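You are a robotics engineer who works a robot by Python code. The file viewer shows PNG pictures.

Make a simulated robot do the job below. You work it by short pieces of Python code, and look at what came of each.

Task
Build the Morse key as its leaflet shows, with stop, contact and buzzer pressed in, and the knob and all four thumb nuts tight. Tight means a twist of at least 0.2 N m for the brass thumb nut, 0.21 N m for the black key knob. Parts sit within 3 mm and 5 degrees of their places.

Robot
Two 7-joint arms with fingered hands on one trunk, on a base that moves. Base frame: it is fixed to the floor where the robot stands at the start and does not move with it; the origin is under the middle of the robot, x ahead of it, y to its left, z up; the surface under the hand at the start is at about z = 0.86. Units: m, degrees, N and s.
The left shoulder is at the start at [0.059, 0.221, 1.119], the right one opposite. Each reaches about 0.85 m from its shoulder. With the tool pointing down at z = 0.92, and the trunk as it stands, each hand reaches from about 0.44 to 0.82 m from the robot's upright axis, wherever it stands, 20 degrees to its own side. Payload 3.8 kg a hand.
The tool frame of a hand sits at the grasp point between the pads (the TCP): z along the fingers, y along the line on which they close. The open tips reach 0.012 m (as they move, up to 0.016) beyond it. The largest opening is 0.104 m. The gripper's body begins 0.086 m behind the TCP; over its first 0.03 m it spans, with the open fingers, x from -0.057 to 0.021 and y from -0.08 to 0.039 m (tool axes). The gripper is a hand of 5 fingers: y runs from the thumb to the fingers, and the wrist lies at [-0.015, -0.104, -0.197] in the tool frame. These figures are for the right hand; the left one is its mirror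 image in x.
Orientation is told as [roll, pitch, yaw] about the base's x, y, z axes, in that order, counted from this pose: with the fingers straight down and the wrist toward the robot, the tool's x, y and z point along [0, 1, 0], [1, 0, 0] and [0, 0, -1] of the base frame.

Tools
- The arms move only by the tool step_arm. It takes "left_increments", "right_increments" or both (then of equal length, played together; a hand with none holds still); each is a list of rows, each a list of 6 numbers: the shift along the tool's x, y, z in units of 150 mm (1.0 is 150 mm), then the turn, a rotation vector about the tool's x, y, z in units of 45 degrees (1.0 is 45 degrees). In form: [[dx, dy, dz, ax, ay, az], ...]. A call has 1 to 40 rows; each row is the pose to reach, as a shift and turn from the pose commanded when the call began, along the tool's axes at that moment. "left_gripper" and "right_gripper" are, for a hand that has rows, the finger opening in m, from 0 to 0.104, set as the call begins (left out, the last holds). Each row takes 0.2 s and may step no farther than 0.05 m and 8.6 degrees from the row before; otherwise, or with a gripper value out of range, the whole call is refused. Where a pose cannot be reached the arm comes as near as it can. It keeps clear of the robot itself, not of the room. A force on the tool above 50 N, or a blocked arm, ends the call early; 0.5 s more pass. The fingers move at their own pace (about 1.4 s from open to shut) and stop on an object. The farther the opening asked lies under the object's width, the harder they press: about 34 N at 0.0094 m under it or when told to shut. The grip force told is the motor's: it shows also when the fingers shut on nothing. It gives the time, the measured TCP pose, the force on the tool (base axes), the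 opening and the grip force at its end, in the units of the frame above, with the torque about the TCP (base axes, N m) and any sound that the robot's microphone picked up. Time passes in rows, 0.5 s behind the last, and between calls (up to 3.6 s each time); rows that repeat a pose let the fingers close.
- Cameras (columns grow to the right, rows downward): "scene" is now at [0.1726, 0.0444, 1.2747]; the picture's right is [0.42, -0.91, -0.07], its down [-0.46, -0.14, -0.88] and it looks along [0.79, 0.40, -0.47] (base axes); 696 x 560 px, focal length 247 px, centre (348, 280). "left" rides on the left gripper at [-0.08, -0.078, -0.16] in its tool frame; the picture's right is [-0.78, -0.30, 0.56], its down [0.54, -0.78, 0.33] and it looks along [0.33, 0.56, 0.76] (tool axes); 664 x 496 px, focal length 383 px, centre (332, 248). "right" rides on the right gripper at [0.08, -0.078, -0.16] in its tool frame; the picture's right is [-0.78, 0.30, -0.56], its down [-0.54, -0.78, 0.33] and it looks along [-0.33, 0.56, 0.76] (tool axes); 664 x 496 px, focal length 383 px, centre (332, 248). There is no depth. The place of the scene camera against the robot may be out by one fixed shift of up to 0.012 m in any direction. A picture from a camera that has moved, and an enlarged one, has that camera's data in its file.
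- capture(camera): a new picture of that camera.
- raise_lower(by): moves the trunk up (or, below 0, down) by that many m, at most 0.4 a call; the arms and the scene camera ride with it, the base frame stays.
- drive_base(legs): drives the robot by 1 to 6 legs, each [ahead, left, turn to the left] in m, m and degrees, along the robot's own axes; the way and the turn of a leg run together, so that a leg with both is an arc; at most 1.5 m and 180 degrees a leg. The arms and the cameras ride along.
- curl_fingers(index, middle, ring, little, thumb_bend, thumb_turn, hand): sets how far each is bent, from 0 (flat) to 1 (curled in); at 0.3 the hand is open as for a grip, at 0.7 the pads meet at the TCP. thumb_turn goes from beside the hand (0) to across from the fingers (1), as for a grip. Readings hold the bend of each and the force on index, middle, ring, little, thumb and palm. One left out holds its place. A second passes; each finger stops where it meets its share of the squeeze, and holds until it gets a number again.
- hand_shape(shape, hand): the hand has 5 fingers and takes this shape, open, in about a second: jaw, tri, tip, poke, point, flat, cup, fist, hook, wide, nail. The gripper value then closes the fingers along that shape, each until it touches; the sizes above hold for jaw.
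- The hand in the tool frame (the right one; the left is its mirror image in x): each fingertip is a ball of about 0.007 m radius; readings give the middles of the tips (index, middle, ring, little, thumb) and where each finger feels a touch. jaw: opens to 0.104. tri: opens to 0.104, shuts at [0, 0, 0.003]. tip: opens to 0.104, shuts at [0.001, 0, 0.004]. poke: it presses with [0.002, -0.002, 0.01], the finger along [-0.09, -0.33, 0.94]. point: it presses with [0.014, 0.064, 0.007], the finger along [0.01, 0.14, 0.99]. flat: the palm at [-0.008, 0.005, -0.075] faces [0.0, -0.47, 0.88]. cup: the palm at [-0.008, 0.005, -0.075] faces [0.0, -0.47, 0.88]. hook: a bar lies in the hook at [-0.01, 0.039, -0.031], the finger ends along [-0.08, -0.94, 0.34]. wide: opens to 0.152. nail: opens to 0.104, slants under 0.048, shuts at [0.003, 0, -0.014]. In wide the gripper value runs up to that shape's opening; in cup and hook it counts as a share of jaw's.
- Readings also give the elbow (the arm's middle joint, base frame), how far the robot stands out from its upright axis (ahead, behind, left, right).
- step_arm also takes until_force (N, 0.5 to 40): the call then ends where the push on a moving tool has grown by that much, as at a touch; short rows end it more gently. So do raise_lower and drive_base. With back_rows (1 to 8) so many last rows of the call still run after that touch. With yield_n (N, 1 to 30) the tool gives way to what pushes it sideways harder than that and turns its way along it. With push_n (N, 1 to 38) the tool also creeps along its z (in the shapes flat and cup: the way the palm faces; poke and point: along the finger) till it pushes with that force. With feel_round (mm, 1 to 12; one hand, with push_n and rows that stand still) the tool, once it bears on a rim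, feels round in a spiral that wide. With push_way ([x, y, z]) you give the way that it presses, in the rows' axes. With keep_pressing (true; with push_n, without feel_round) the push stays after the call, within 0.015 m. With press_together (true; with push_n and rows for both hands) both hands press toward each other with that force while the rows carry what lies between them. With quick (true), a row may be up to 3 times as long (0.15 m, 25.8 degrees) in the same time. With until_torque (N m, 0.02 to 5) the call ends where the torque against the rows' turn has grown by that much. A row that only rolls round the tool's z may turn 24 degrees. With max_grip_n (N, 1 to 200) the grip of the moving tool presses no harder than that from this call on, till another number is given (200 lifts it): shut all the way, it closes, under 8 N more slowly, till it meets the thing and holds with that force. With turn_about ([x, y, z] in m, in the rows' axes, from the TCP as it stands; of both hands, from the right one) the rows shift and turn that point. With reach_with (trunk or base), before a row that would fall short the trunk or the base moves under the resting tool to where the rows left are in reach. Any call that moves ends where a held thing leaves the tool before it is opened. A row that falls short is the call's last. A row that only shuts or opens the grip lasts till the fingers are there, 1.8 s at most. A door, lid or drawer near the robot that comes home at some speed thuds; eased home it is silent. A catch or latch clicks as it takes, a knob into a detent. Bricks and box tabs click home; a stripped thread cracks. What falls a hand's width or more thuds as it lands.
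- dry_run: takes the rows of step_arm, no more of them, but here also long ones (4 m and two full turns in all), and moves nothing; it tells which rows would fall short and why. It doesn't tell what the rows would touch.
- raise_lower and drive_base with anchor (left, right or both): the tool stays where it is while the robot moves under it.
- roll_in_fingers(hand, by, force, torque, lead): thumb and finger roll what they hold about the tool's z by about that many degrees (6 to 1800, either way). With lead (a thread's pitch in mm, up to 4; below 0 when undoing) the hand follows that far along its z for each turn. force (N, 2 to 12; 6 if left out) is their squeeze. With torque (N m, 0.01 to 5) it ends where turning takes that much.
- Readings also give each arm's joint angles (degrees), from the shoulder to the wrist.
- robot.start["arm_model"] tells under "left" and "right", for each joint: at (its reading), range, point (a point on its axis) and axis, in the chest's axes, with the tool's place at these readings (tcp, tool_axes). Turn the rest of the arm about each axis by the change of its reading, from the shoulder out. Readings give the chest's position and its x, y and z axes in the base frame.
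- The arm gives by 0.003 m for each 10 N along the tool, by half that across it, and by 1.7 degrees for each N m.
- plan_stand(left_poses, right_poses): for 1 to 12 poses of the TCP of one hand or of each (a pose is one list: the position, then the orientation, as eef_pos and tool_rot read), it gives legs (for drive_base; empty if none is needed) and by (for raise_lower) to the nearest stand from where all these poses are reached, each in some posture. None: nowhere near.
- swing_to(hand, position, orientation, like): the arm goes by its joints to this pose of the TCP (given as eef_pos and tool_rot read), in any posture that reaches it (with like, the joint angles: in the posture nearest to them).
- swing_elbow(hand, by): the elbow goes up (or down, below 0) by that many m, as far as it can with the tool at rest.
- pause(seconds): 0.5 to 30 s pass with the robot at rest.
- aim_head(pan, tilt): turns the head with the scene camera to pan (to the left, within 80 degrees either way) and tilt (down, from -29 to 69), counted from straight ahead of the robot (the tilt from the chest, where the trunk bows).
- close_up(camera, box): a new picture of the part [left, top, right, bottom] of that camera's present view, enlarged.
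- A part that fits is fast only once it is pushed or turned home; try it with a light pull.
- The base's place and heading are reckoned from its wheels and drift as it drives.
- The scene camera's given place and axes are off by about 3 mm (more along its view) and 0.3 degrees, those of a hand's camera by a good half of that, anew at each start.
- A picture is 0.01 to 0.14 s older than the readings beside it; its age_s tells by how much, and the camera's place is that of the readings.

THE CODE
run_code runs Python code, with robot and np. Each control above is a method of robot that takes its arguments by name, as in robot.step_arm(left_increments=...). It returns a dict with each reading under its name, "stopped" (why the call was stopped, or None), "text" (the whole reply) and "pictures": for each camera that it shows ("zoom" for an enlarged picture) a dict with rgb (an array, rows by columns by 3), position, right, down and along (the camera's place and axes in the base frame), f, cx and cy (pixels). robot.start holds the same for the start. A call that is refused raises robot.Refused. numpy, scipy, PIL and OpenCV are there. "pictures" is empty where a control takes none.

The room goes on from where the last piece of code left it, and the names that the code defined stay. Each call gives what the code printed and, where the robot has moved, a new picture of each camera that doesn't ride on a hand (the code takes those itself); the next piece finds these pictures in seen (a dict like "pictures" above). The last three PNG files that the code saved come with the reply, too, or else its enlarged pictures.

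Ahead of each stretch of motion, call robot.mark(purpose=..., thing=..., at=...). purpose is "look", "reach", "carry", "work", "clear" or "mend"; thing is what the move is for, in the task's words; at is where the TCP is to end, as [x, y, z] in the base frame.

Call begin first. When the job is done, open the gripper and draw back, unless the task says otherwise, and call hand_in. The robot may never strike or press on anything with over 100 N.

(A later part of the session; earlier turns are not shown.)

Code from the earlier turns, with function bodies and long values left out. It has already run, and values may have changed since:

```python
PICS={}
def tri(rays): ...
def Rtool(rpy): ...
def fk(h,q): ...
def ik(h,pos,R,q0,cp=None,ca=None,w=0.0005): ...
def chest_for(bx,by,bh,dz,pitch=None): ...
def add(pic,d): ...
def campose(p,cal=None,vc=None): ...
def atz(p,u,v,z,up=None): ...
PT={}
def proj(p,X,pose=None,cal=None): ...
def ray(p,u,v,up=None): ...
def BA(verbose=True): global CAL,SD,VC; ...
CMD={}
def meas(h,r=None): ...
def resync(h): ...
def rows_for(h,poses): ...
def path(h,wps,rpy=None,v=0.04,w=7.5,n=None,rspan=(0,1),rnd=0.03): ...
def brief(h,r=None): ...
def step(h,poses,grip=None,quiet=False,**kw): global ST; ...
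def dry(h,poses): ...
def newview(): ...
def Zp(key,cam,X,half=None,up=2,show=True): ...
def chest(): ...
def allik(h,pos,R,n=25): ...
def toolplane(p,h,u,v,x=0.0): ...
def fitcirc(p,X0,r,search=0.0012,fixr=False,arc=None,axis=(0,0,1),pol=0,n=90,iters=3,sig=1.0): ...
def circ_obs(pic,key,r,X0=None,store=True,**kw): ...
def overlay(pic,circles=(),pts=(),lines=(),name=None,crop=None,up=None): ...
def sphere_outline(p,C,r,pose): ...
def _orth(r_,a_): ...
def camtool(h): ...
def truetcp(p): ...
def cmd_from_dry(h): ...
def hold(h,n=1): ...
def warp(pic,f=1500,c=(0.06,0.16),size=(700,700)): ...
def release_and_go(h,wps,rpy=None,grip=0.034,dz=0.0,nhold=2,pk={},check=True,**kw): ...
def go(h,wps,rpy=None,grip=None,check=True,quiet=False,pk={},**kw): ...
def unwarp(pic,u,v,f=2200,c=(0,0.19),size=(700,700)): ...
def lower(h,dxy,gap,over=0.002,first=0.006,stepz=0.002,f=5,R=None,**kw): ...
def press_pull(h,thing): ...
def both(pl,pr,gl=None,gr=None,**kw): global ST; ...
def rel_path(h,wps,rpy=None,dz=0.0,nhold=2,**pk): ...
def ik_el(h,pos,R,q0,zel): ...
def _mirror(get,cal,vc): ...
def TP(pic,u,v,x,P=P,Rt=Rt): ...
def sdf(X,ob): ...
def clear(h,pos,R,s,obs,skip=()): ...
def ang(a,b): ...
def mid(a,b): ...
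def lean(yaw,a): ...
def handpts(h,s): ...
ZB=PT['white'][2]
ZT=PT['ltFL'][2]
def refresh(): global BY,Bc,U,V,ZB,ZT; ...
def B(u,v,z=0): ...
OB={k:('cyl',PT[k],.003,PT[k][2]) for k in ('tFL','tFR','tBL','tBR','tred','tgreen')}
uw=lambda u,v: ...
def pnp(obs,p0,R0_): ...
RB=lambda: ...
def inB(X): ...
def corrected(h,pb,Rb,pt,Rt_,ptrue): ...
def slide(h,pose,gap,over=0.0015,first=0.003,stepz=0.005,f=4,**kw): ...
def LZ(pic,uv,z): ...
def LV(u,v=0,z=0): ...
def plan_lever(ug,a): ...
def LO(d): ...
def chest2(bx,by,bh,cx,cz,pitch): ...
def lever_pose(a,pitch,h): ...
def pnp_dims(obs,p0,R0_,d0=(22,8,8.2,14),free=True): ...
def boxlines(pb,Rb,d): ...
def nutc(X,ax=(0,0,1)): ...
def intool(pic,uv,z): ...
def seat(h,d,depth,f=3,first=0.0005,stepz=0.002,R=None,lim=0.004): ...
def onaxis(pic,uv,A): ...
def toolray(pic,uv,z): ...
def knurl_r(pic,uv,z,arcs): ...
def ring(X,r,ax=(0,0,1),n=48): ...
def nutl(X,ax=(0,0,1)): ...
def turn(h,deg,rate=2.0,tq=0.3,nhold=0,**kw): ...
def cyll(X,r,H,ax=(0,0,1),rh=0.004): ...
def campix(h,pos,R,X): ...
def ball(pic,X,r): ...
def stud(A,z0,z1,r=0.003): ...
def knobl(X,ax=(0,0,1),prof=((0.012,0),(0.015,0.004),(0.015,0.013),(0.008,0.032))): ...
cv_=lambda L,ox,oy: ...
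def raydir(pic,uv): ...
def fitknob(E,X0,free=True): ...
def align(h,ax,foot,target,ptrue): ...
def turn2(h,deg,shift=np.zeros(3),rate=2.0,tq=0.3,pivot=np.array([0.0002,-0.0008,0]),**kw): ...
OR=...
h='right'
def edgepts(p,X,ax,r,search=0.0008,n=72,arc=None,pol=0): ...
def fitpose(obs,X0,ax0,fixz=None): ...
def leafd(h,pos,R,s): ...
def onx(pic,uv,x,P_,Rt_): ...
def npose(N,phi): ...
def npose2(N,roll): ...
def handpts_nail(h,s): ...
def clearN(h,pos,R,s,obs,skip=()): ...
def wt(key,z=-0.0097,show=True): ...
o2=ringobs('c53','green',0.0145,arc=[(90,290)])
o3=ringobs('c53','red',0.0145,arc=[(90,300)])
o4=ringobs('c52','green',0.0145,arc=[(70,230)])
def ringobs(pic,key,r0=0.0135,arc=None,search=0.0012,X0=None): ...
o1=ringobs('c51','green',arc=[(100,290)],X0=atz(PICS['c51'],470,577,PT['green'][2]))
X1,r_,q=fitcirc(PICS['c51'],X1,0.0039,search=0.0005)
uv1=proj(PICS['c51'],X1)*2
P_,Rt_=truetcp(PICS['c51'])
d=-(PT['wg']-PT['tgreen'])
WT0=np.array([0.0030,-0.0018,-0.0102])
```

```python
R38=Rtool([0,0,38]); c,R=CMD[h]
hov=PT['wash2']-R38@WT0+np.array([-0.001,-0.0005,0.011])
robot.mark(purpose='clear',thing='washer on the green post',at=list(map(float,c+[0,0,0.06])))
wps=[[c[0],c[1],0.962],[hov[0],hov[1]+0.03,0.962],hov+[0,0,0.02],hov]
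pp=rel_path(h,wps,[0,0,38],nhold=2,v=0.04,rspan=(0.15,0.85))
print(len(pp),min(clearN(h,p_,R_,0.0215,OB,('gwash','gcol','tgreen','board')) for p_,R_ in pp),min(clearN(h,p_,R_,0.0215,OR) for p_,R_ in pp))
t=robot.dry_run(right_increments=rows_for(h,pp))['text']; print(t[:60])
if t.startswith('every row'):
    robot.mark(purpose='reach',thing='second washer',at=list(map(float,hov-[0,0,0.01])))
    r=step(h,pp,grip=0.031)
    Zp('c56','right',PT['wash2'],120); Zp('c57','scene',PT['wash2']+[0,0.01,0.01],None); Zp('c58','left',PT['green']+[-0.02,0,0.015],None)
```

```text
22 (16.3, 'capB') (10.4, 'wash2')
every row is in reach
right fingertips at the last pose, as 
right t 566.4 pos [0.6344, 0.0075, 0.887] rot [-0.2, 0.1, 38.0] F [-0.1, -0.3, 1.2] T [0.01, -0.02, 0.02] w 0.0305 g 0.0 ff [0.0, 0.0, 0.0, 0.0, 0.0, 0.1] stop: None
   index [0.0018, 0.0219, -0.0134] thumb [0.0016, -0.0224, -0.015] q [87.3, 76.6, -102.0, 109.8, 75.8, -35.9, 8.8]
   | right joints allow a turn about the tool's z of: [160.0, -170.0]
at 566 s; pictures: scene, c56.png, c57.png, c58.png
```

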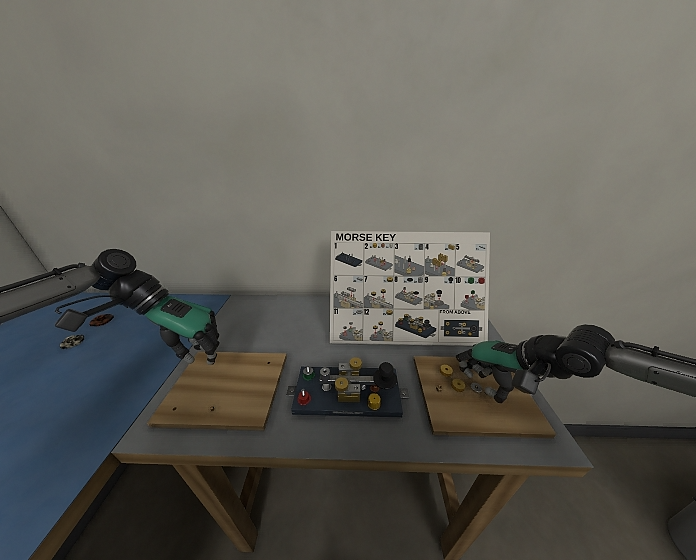

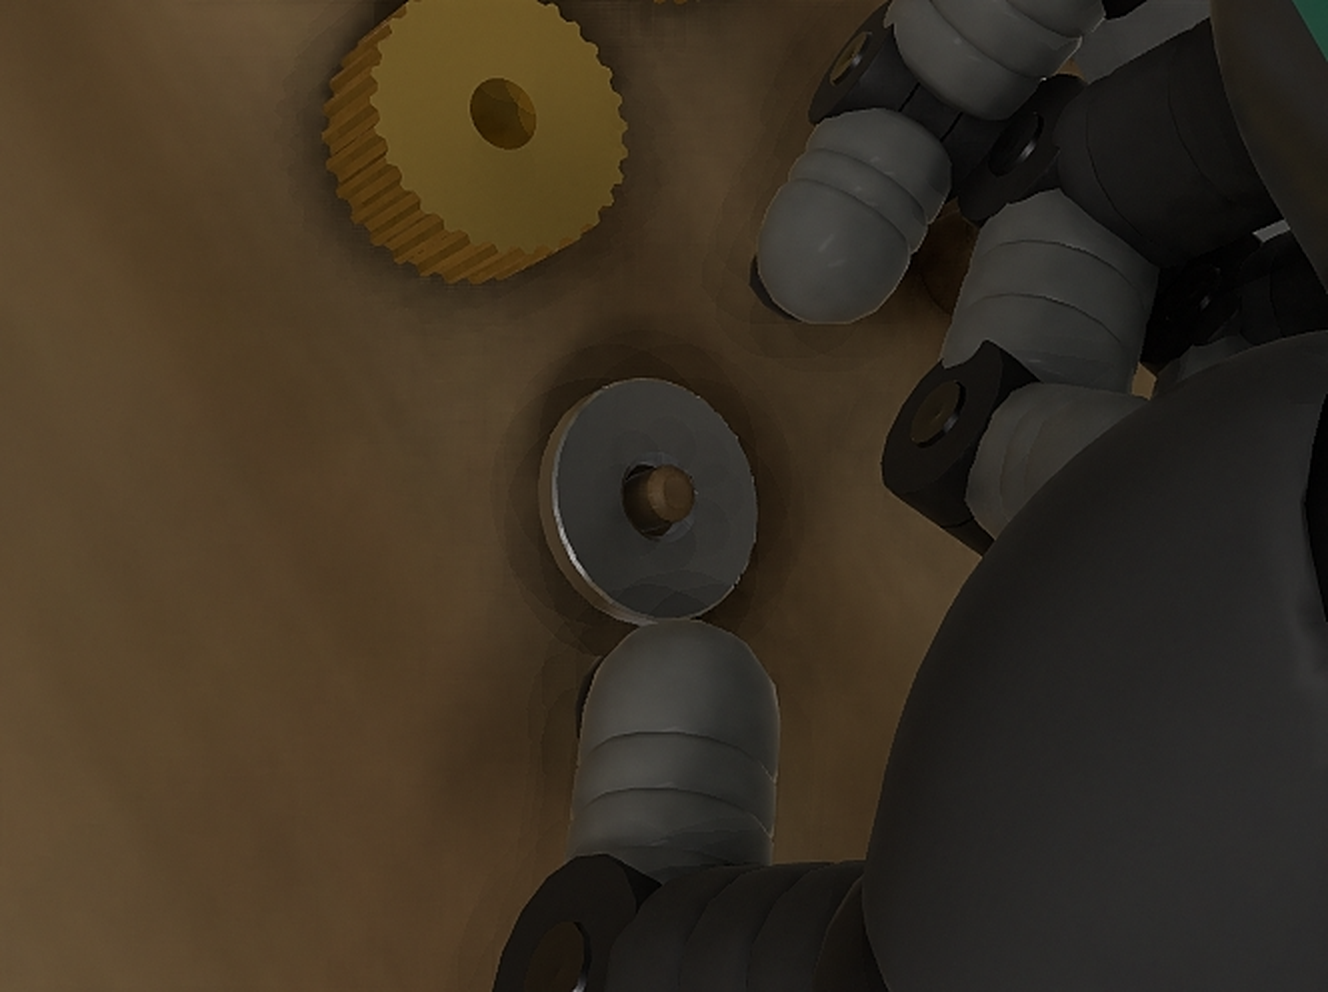

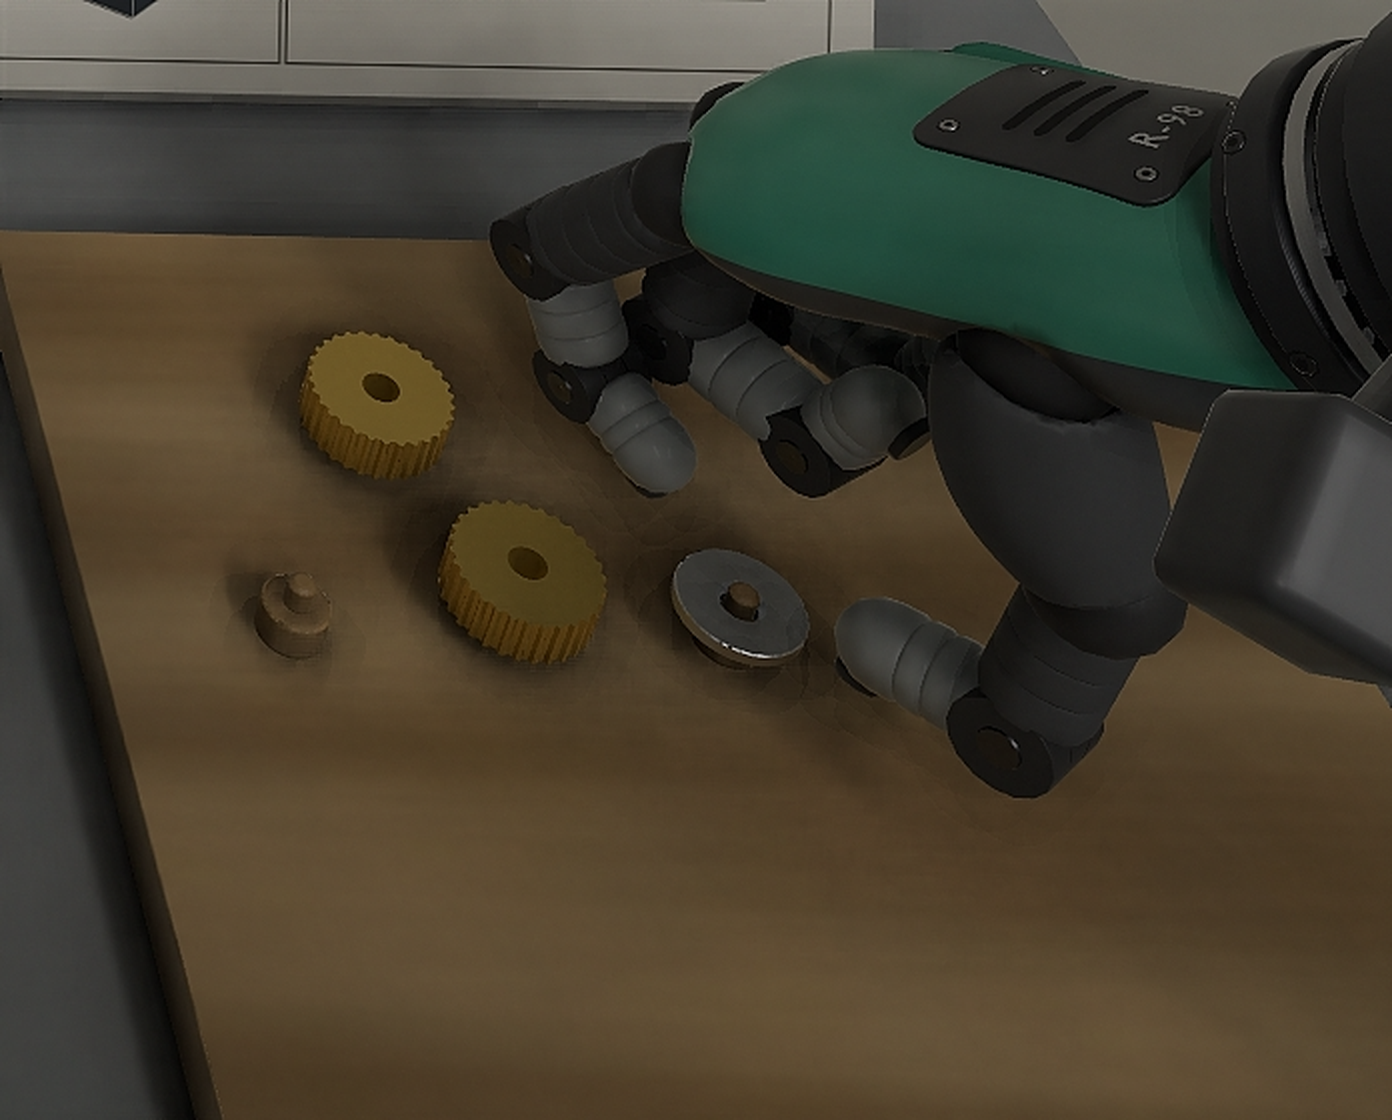

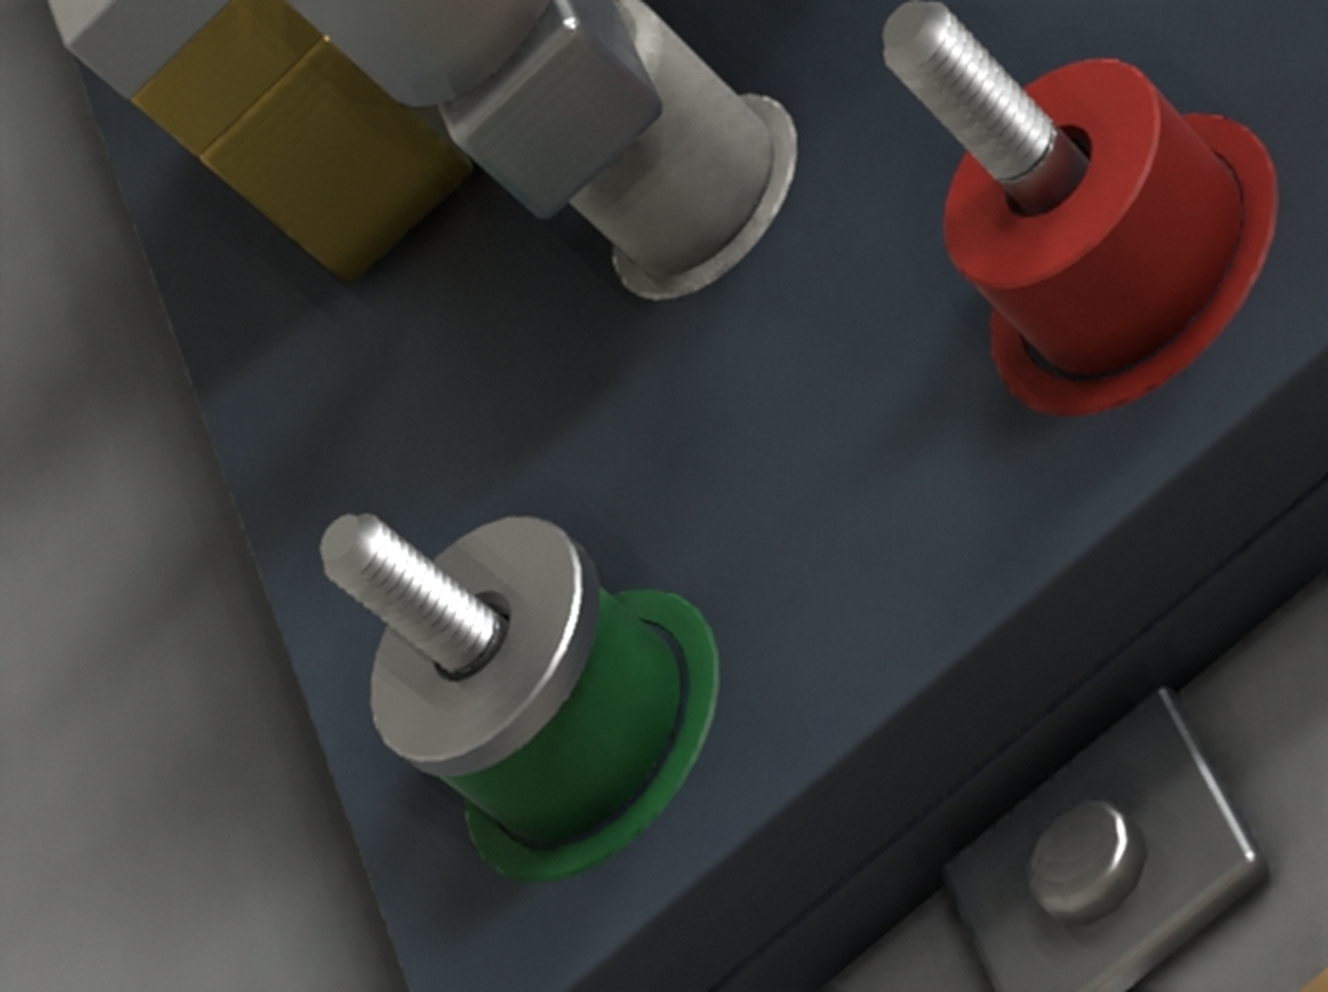

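```python
X,r_,q=fitcirc(PICS['c56'],atz(PICS['c56'],655,499,PT['wash2'][2]),0.0108); uv=proj(PICS['c56'],X)*2; print(uv,r_,q)
X2,r2,q2=fitcirc(PICS['c57'],atz(PICS['c57'],740,602,PT['wash2'][2]),0.0108); uv2=proj(PICS['c57'],X2)*2; print(uv2,r2,q2)
add('c56',{'wash2':tuple(uv),'nutB':(503,113)}); add('c57',{'wash2':tuple(uv2),'nutB':(527,563),'nutA':(380,387)})
BA(False); refresh()
P_,Rt_=truetcp(PICS['c56']); print(PT['wash2'],'tcp',P_,'cmd',CMD[h][0],'in tool',Rt_.T@(PT['wash2']-P_))
for nm,a,b in [('iball',(831,256),(660,457)),('tball',(680,712),(877,640)),('iDIP',(848,58),(558,386)),('tIP',(560,960),(998,748))]:
    Xb,e=tri([ray(PICS['c56'],*a),ray(PICS['c57'],*b)])[:2]; print(nm,np.round(Rt_.T@(Xb-P_)*1000,1),np.round(e[0]*1000,2))
print(intool('c56',(831,256),-0.0134)[1],intool('c56',(680,712),-0.015)[1])
for z in (0.001,0.002,0.003):
    Xz=intool('c56',uv,z); print(z,Xz[1],fitcirc(PICS['c56'],Xz[0],0.0108)[1])
for k,z in (('c45',-0.0097),('c42',-0.0009)):
    Xz=intool(k,(673,485) if k=='c45' else (672,514),z); print(k,Xz[1],fitcirc(PICS[k],Xz[0],0.0108)[1])
```

```text
[660.3085 496.5939] 0.010725581075433767 0.7111111111111111
[741.1533 602.6753] 0.011024560589456346 0.6111111111111112
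[0.6323 0.0098 0.8842] tcp [0.6355 0.008  0.8855] cmd [0.6346 0.008  0.8849] in tool [ 0.0034 -0.0014  0.0012]
iball [  2.8  20.1 -14. ] 0.19
tball [  2.4 -22.9 -13.4] 0.49
iDIP [  8.7  38.3 -16.8] 0.22
tIP [ 10.  -46.4 -21.3] 0.33
[ 0.0022  0.0208 -0.0134] [ 0.0035 -0.0241 -0.015 ]
0.001 [ 0.0034 -0.0014  0.001 ] 0.010714435753255466
0.002 [ 0.0029 -0.001   0.002 ] 0.010781814666337418
0.003 [ 0.0024 -0.0005  0.003 ] 0.010849079860954965
c45 [ 0.0033 -0.0023 -0.0097] 0.010889016207435829
c42 [-0.0011 -0.0028 -0.0009] 0.010831903849296632
at 566 s; pictures: none, as the robot has not moved
```

```python
c,R=CMD[h]; d=R@np.array([0.0003,0.0003,0])
pp=[(c+d*f-[0,0,z],R) for f,z in [(0.5,0.002),(1,0.005),(1,0.008),(1,0.0103),(1,0.0113)]]
r=step(h,pp,until_force=3)
Zp('c59','right',PT['wash2'],100); Zp('c60','scene',PT['wash2']+[0,0.0,0.005],None)
```

```text
right t 567.7 pos [0.6342, 0.0094, 0.8742] rot [-0.2, 0.1, 38.0] F [-0.1, -0.2, 0.0] T [0.0, 0.0, -0.01] w 0.0305 g 0.1 ff [0.1, 0.1, 0.0, 0.0, 0.0, 0.1] stop: None
   index [0.0018, 0.0219, -0.0134] thumb [0.0016, -0.0224, -0.015] q [86.0, 75.8, -102.4, 109.0, 74.5, -34.4, 9.6]
   | right joints allow a turn about the tool's z of: [160.0, -170.0]
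at 568 s; pictures: scene, c59.png, c60.png
```

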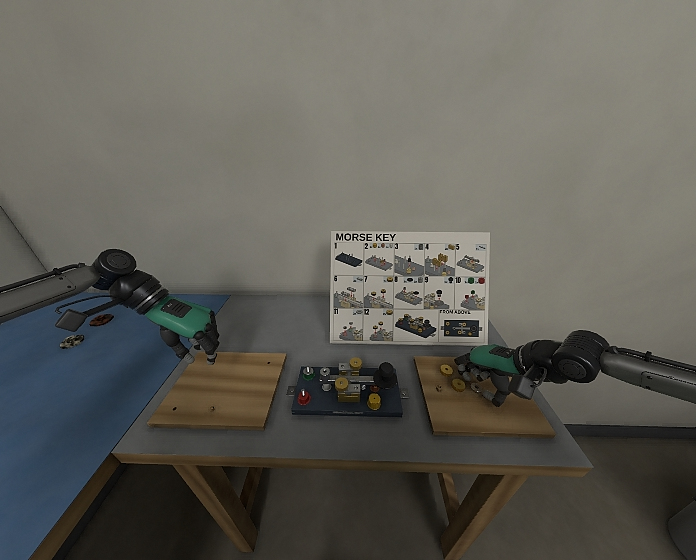

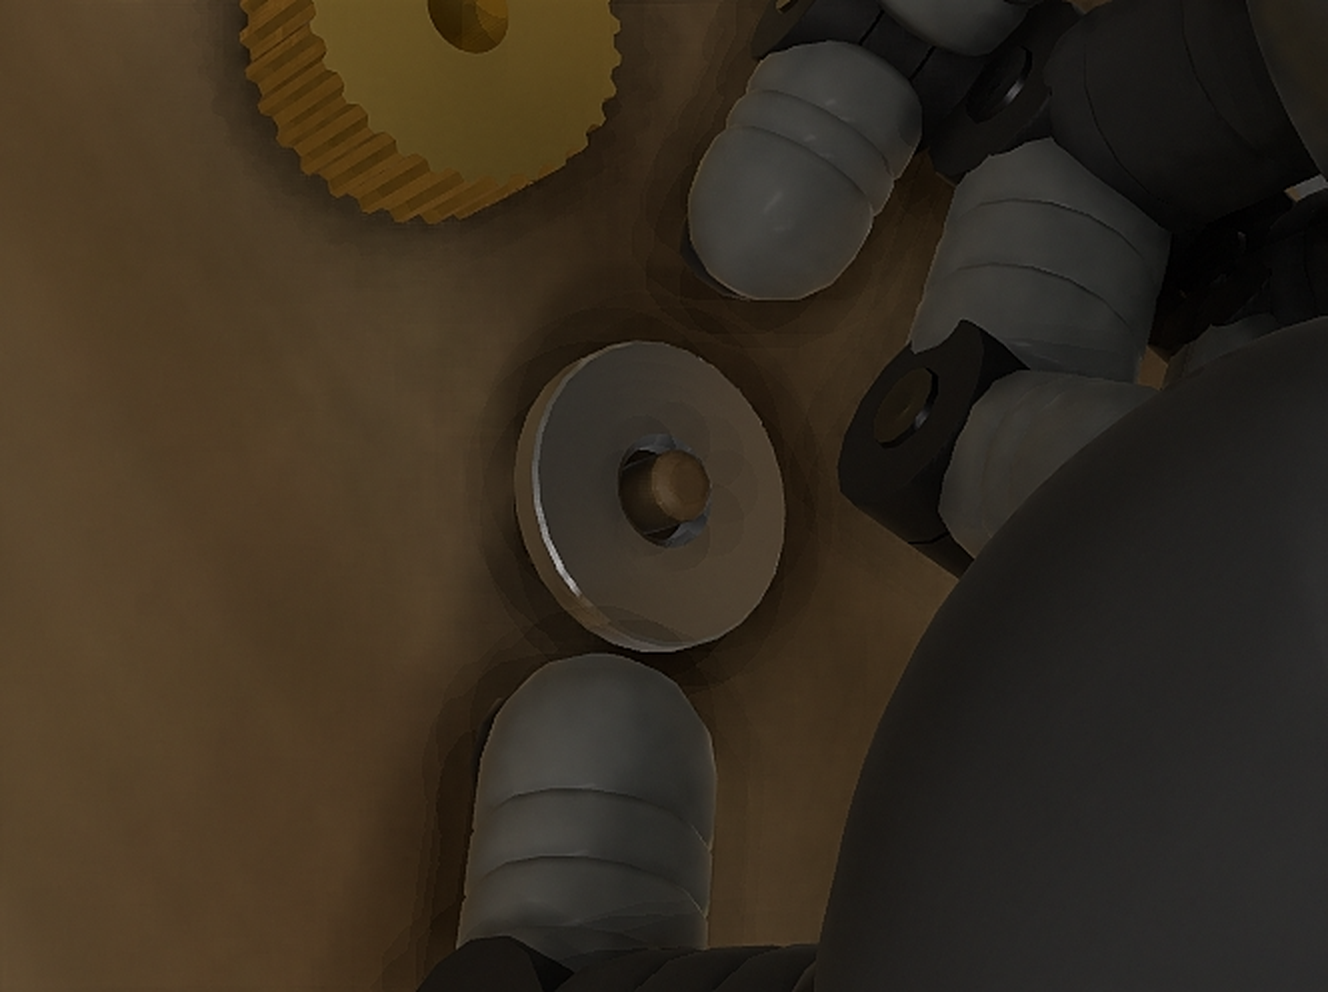

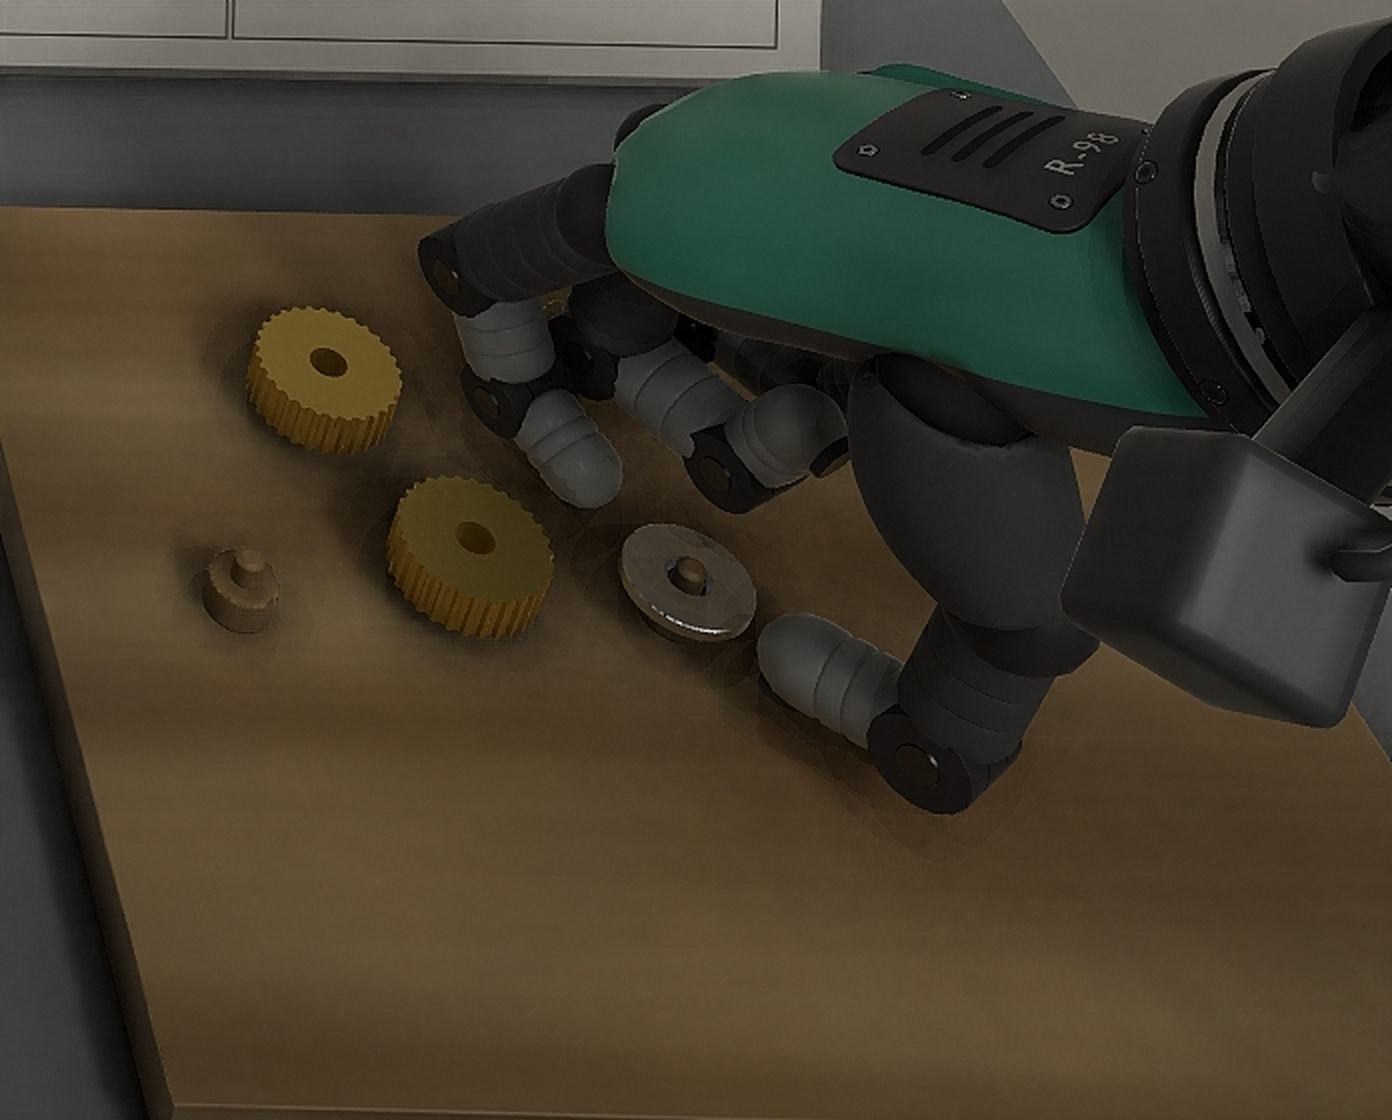

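```python
X,r_,q=fitcirc(PICS['c59'],atz(PICS['c59'],662,492,PT['wash2'][2]),0.0108); uv=proj(PICS['c59'],X)*2; print(uv,r_,q)
add('c59',{'wash2':tuple(uv)}); add('c60',{'wash2':(688,577),'nutB':(475,538),'nutA':(328,362)})
BA(False); refresh()
P_,Rt_=truetcp(PICS['c59']); e=Rt_.T@(PT['wash2']-P_); print('tcp',P_,'cmd',CMD[h][0],'in tool',e)
bb=[]
for nm,a,b in [('iball',(778,214),(586,470)),('tball',(598,768),(800,658))]:
    Xb,er=tri([ray(PICS['c59'],*a),ray(PICS['c60'],*b)])[:2]; bb.append(Rt_.T@(Xb-P_)); print(nm,np.round(bb[-1]*1000,1),np.round(er[0]*1000,2))
rel=e-np.mean(bb,0); print('washer top from the tips middle',rel)
if abs(rel[0])<0.0012 and 0.0025<rel[2]<0.0056:
    r=step(h,hold(h),grip=0.0,max_grip_n=5)
    Zp('c61','right',PT['wash2'],70); Zp('c62','scene',PT['wash2']+[0,0.0,0.005],None)
```

```text
[662.4458 491.1187] 0.010931893824262157 0.6444444444444445
tcp [0.6359 0.0091 0.8737] cmd [0.6347 0.0085 0.8736] in tool [ 0.0027 -0.0023 -0.0105]
iball [  3.4  19.8 -15.3] 0.08
tball [  2.  -23.1 -12.9] 0.26
washer top from the tips middle [ 0.     -0.0007  0.0036]
right t 569.2 pos [0.6352, 0.0083, 0.8743] rot [-0.2, 0.0, 38.0] F [0.5, -1.6, 1.6] T [0.05, 0.02, -0.02] w 0.015 g 5.1 ff [5.3, 0.0, 0.0, 0.0, 7.1, 0.0] stop: None
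   index [0.0037, 0.0141, -0.0131] thumb [0.0036, -0.0161, -0.0155] q [86.1, 75.8, -102.4, 109.0, 74.6, -34.4, 9.5]
   | left_mean force: [-0.09, -0.13, 0.06]
   | right_mean force: [0.03, 0.07, 0.93]
   | right_touch: [[0.0031, 0.0089, -0.0088], -, -, -, [0.0031, -0.0112, -0.0103]]
   | right joints allow a turn about the tool's z of: [160.0, -170.0]
at 569 s; pictures: scene, c61.png, c62.png
```

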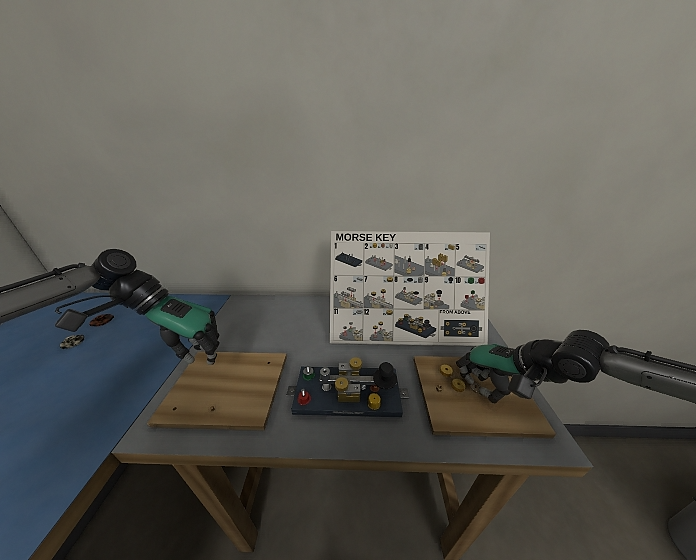

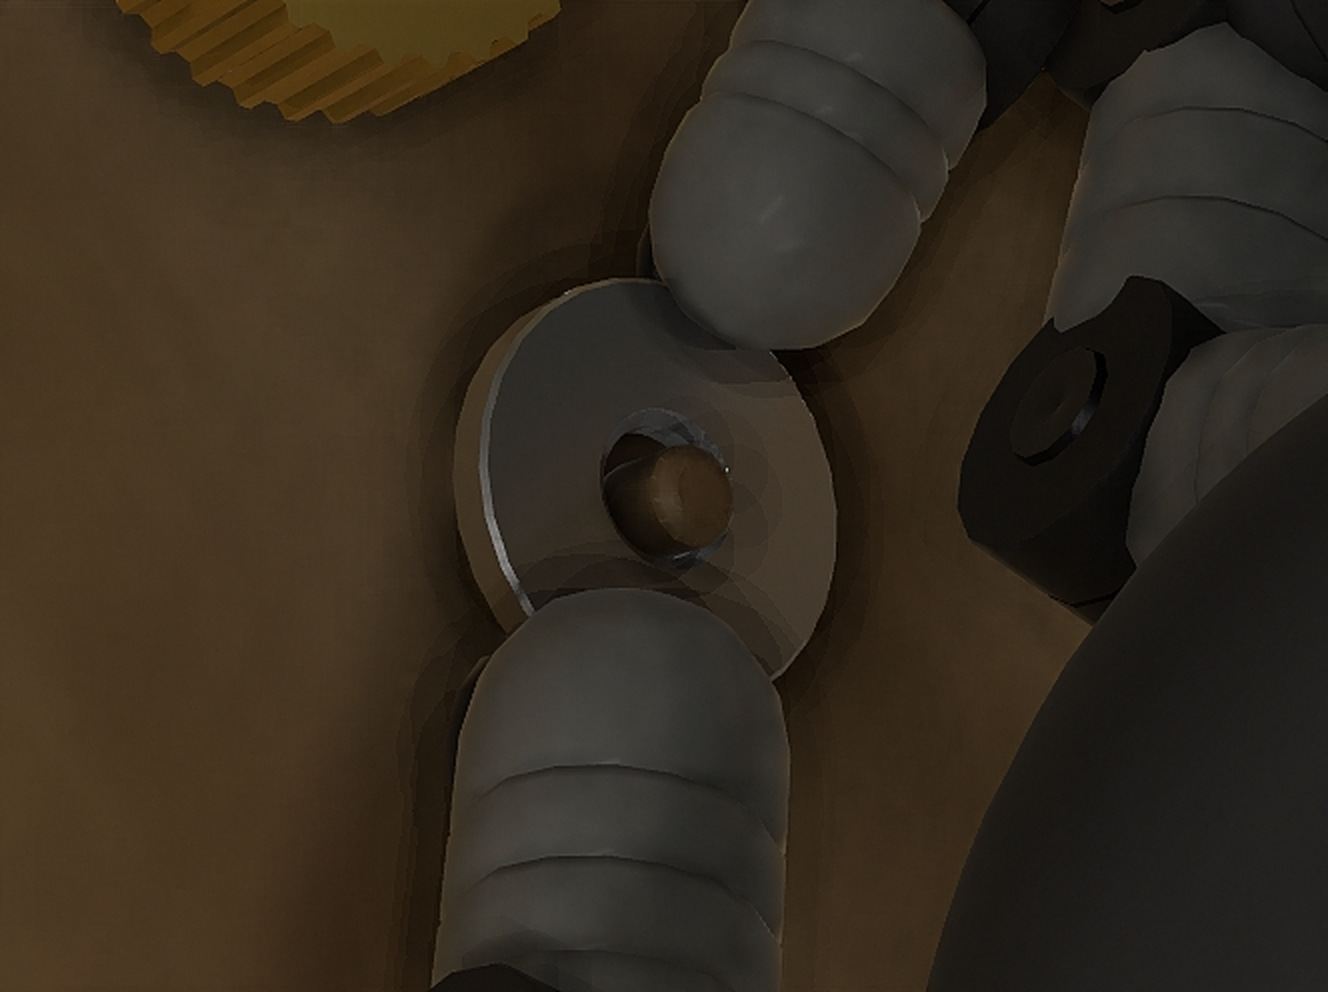

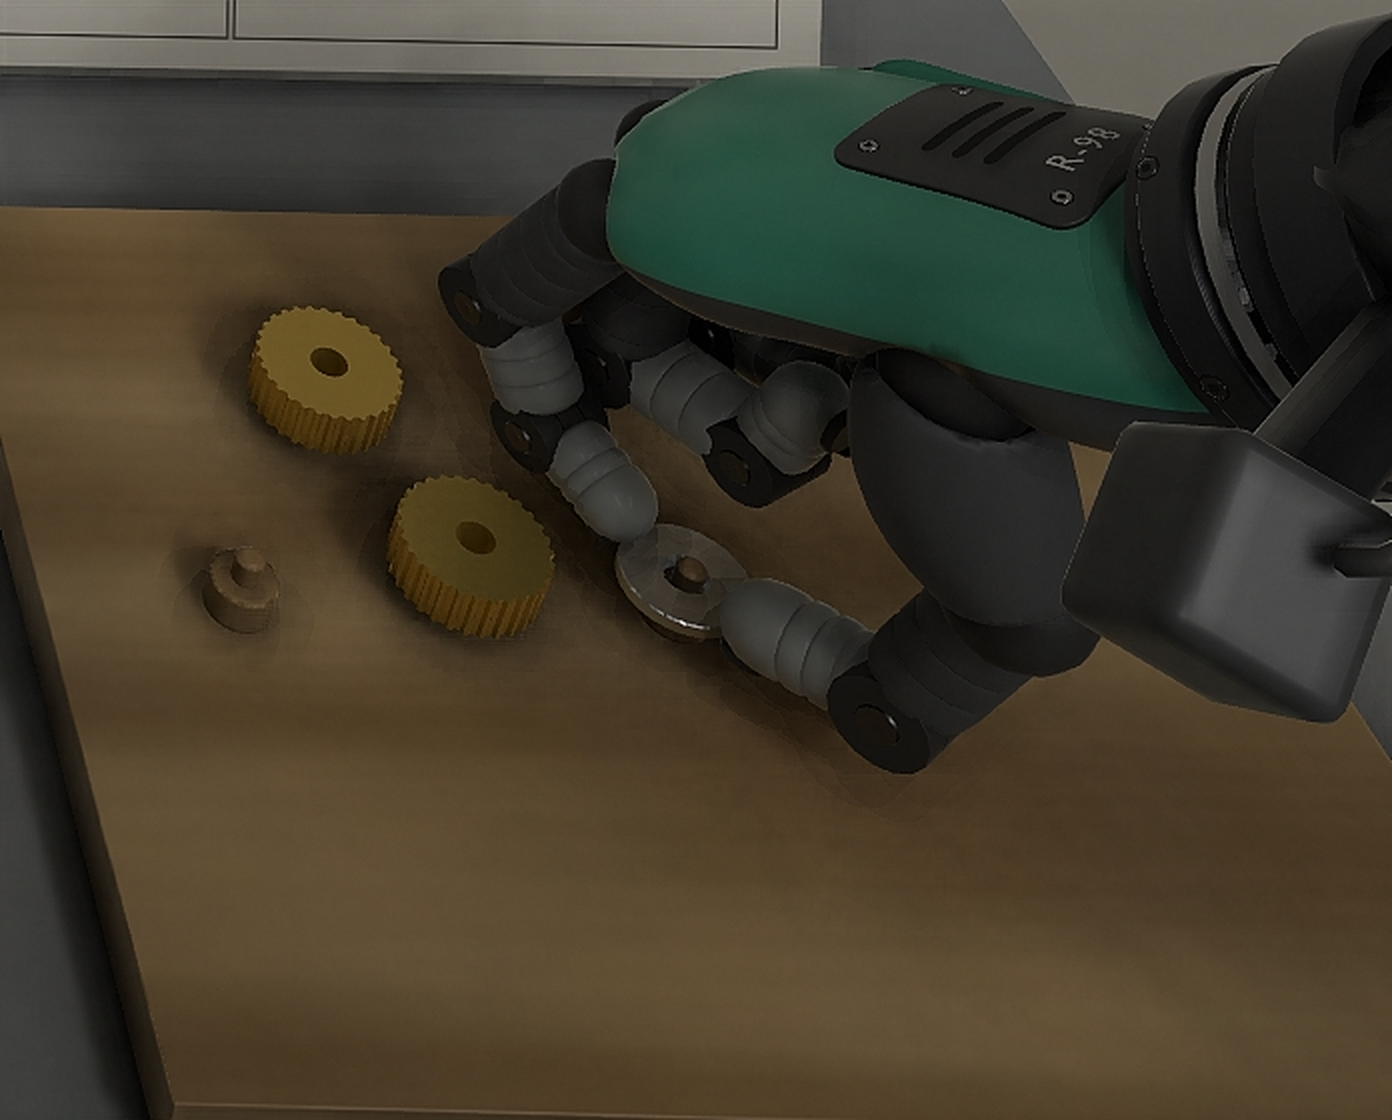

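```python
robot.mark(purpose='carry',thing='second washer',at=list(map(float,PT['tred']+[0,0,-0.002])))
c,R=CMD[h]
r=step(h,[(c+[0,0,z],R) for z in (0.0015,0.004,0.007,0.009)])
e0=wt('c63')
ST=robot.pause(seconds=1.0); brief(h)
e1=wt('c64',show=False)
```

```text
right t 570.5 pos [0.6341, 0.0077, 0.8828] rot [-0.2, 0.1, 38.0] F [1.2, -0.1, 0.4] T [-0.02, 0.02, 0.0] w 0.0138 g 4.6 ff [4.5, 0.1, 0.1, 0.0, 6.0, 0.1] stop: None
   index [0.0031, 0.0143, -0.0134] thumb [0.0036, -0.0161, -0.0155] q [86.6, 76.4, -101.7, 109.6, 75.4, -35.5, 9.0]
   | right_touch: [[0.002, 0.0103, -0.0072], -, -, -, [0.0033, -0.0113, -0.0097]]
   | right joints allow a turn about the tool's z of: [160.0, -170.0]
c63 in tool [ 4.1  -1.37 -9.71] 9.96 0.37 hole [ 3.61 -1.72 -9.7 ] 3.71
right t 571.5 pos [0.6341, 0.0078, 0.8826] rot [-0.2, 0.1, 38.0] F [0.4, 0.1, -0.8] T [0.01, -0.02, -0.04] w 0.0138 g 4.8 ff [4.5, 0.1, 0.0, 0.0, 5.8, 0.0] stop: None
   index [0.0031, 0.0143, -0.0134] thumb [0.0036, -0.0161, -0.0155] q [86.6, 76.4, -101.7, 109.6, 75.4, -35.6, 9.0]
   | left_mean force: [-0.01, 0.09, 0.02]
   | right_mean force: [-0.35, -0.06, 0.07]
   | right_touch: [[0.0016, 0.0097, -0.0066], -, -, -, [0.0028, -0.0112, -0.0098]]
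c64 in tool [ 4.1  -1.34 -9.71] 9.97 0.37 hole [ 3.58 -1.72 -9.7 ] 3.71
at 571 s; pictures: scene, c63.png
```

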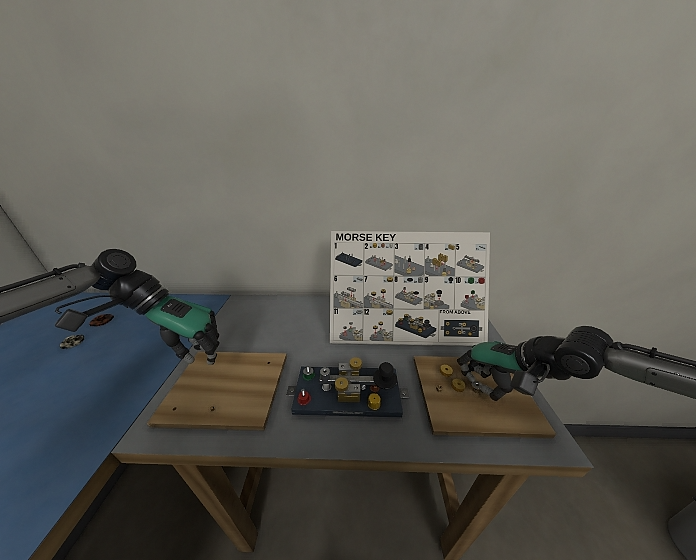

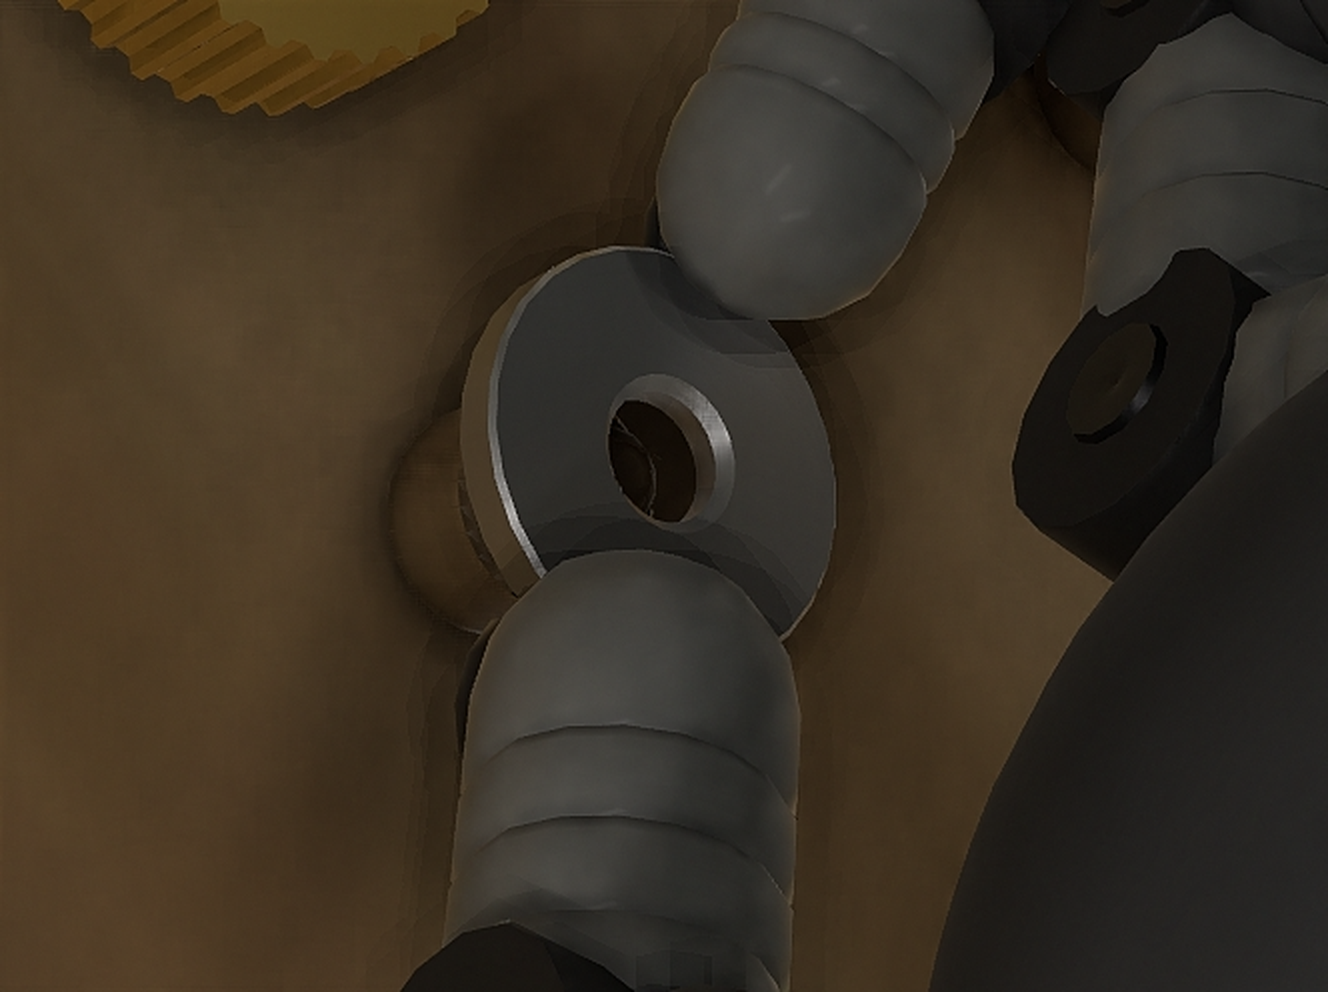

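```python
p=PICS['c63']; P_,Rt_=truetcp(p)
rimpts=np.array([(620,248),(570,262),(522,305),(497,375),(493,440),(510,515),(538,570),(785,633),(818,585),(836,500),(826,420),(800,358)])/2
X,a,m=fitpose([('c63',rimpts,0.0107)],P_+Rt_@np.array([0.004,-0.002,-0.0097]),[0,0,1]); at2=Rt_.T@a; print(np.round(Rt_.T@(X-P_)*1000,2),np.round(np.degrees(at2),1),m)
WT2=np.array([0.0038,-0.0017,-0.0097])
R85=Rtool([0,0,85]); c,R=CMD[h]
tgt=np.r_[PT['tred'][:2],PT['tred'][2]+0.009]-R85@WT2+np.array([-0.0005,-0.001,0.0])
wps=[[c[0],c[1],0.96],[c[0]-0.01,c[1]+0.07,0.968],[tgt[0],tgt[1],0.968],tgt]
pk=dict(v=0.032,rspan=(0.1,0.8)); pp=path(h,wps,[0,0,85],**pk)
print(len(pp),min(clearN(h,p_,R_,0.0146,OB) for p_,R_ in pp),min(clearN(h,p_,R_,0.0146,OR,('wash2',)) for p_,R_ in pp))
print(min((sdf(np.array([p_+R_@(WT2+[0,0,0.003])]),('cyl',o[1],o[2]+0.011,o[3]))[0],k) for p_,R_ in pp[:-2] for k,o in OB.items() if o[0]=='cyl'))
r=go(h,wps,[0,0,85],pk=pk)
Zp('c65','right',PT['tred']+[0,0,0.002],100)
Zp('c66','left',PT['tred']+[0,0,0.002],None)
Zp('c67','scene',PT['tred']+[0,0,0.002],None)
```

```text
[ 3.73 -1.95 -9.88] [ -1.3   3.4 -57.2] 0.01880060863942469
22 (11.4, 'tred') (14.8, 'nutB')
(np.float64(0.015380283112142346), 'tred')
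right t 576.3 pos [0.5595, 0.369, 0.9064] rot [0.2, 0.0, 84.9] F [-1.1, -0.4, -0.2] T [0.01, -0.01, -0.01] w 0.0147 g 5.3 ff [4.8, 0.1, 0.1, 0.0, 7.8, 0.0] stop: None
   index [0.0039, 0.0139, -0.0134] thumb [0.0036, -0.0161, -0.0155] q [89.1, 22.8, -99.2, 90.8, 91.4, -42.2, -11.0]
   | right_touch: [[0.0007, 0.0088, -0.0083], -, -, -, [0.0023, -0.0118, -0.0094]]
   | right joints allow a turn about the tool's z of: [170.0, -90.0]
at 576 s; pictures: scene, c65.png, c66.png, c67.png
```

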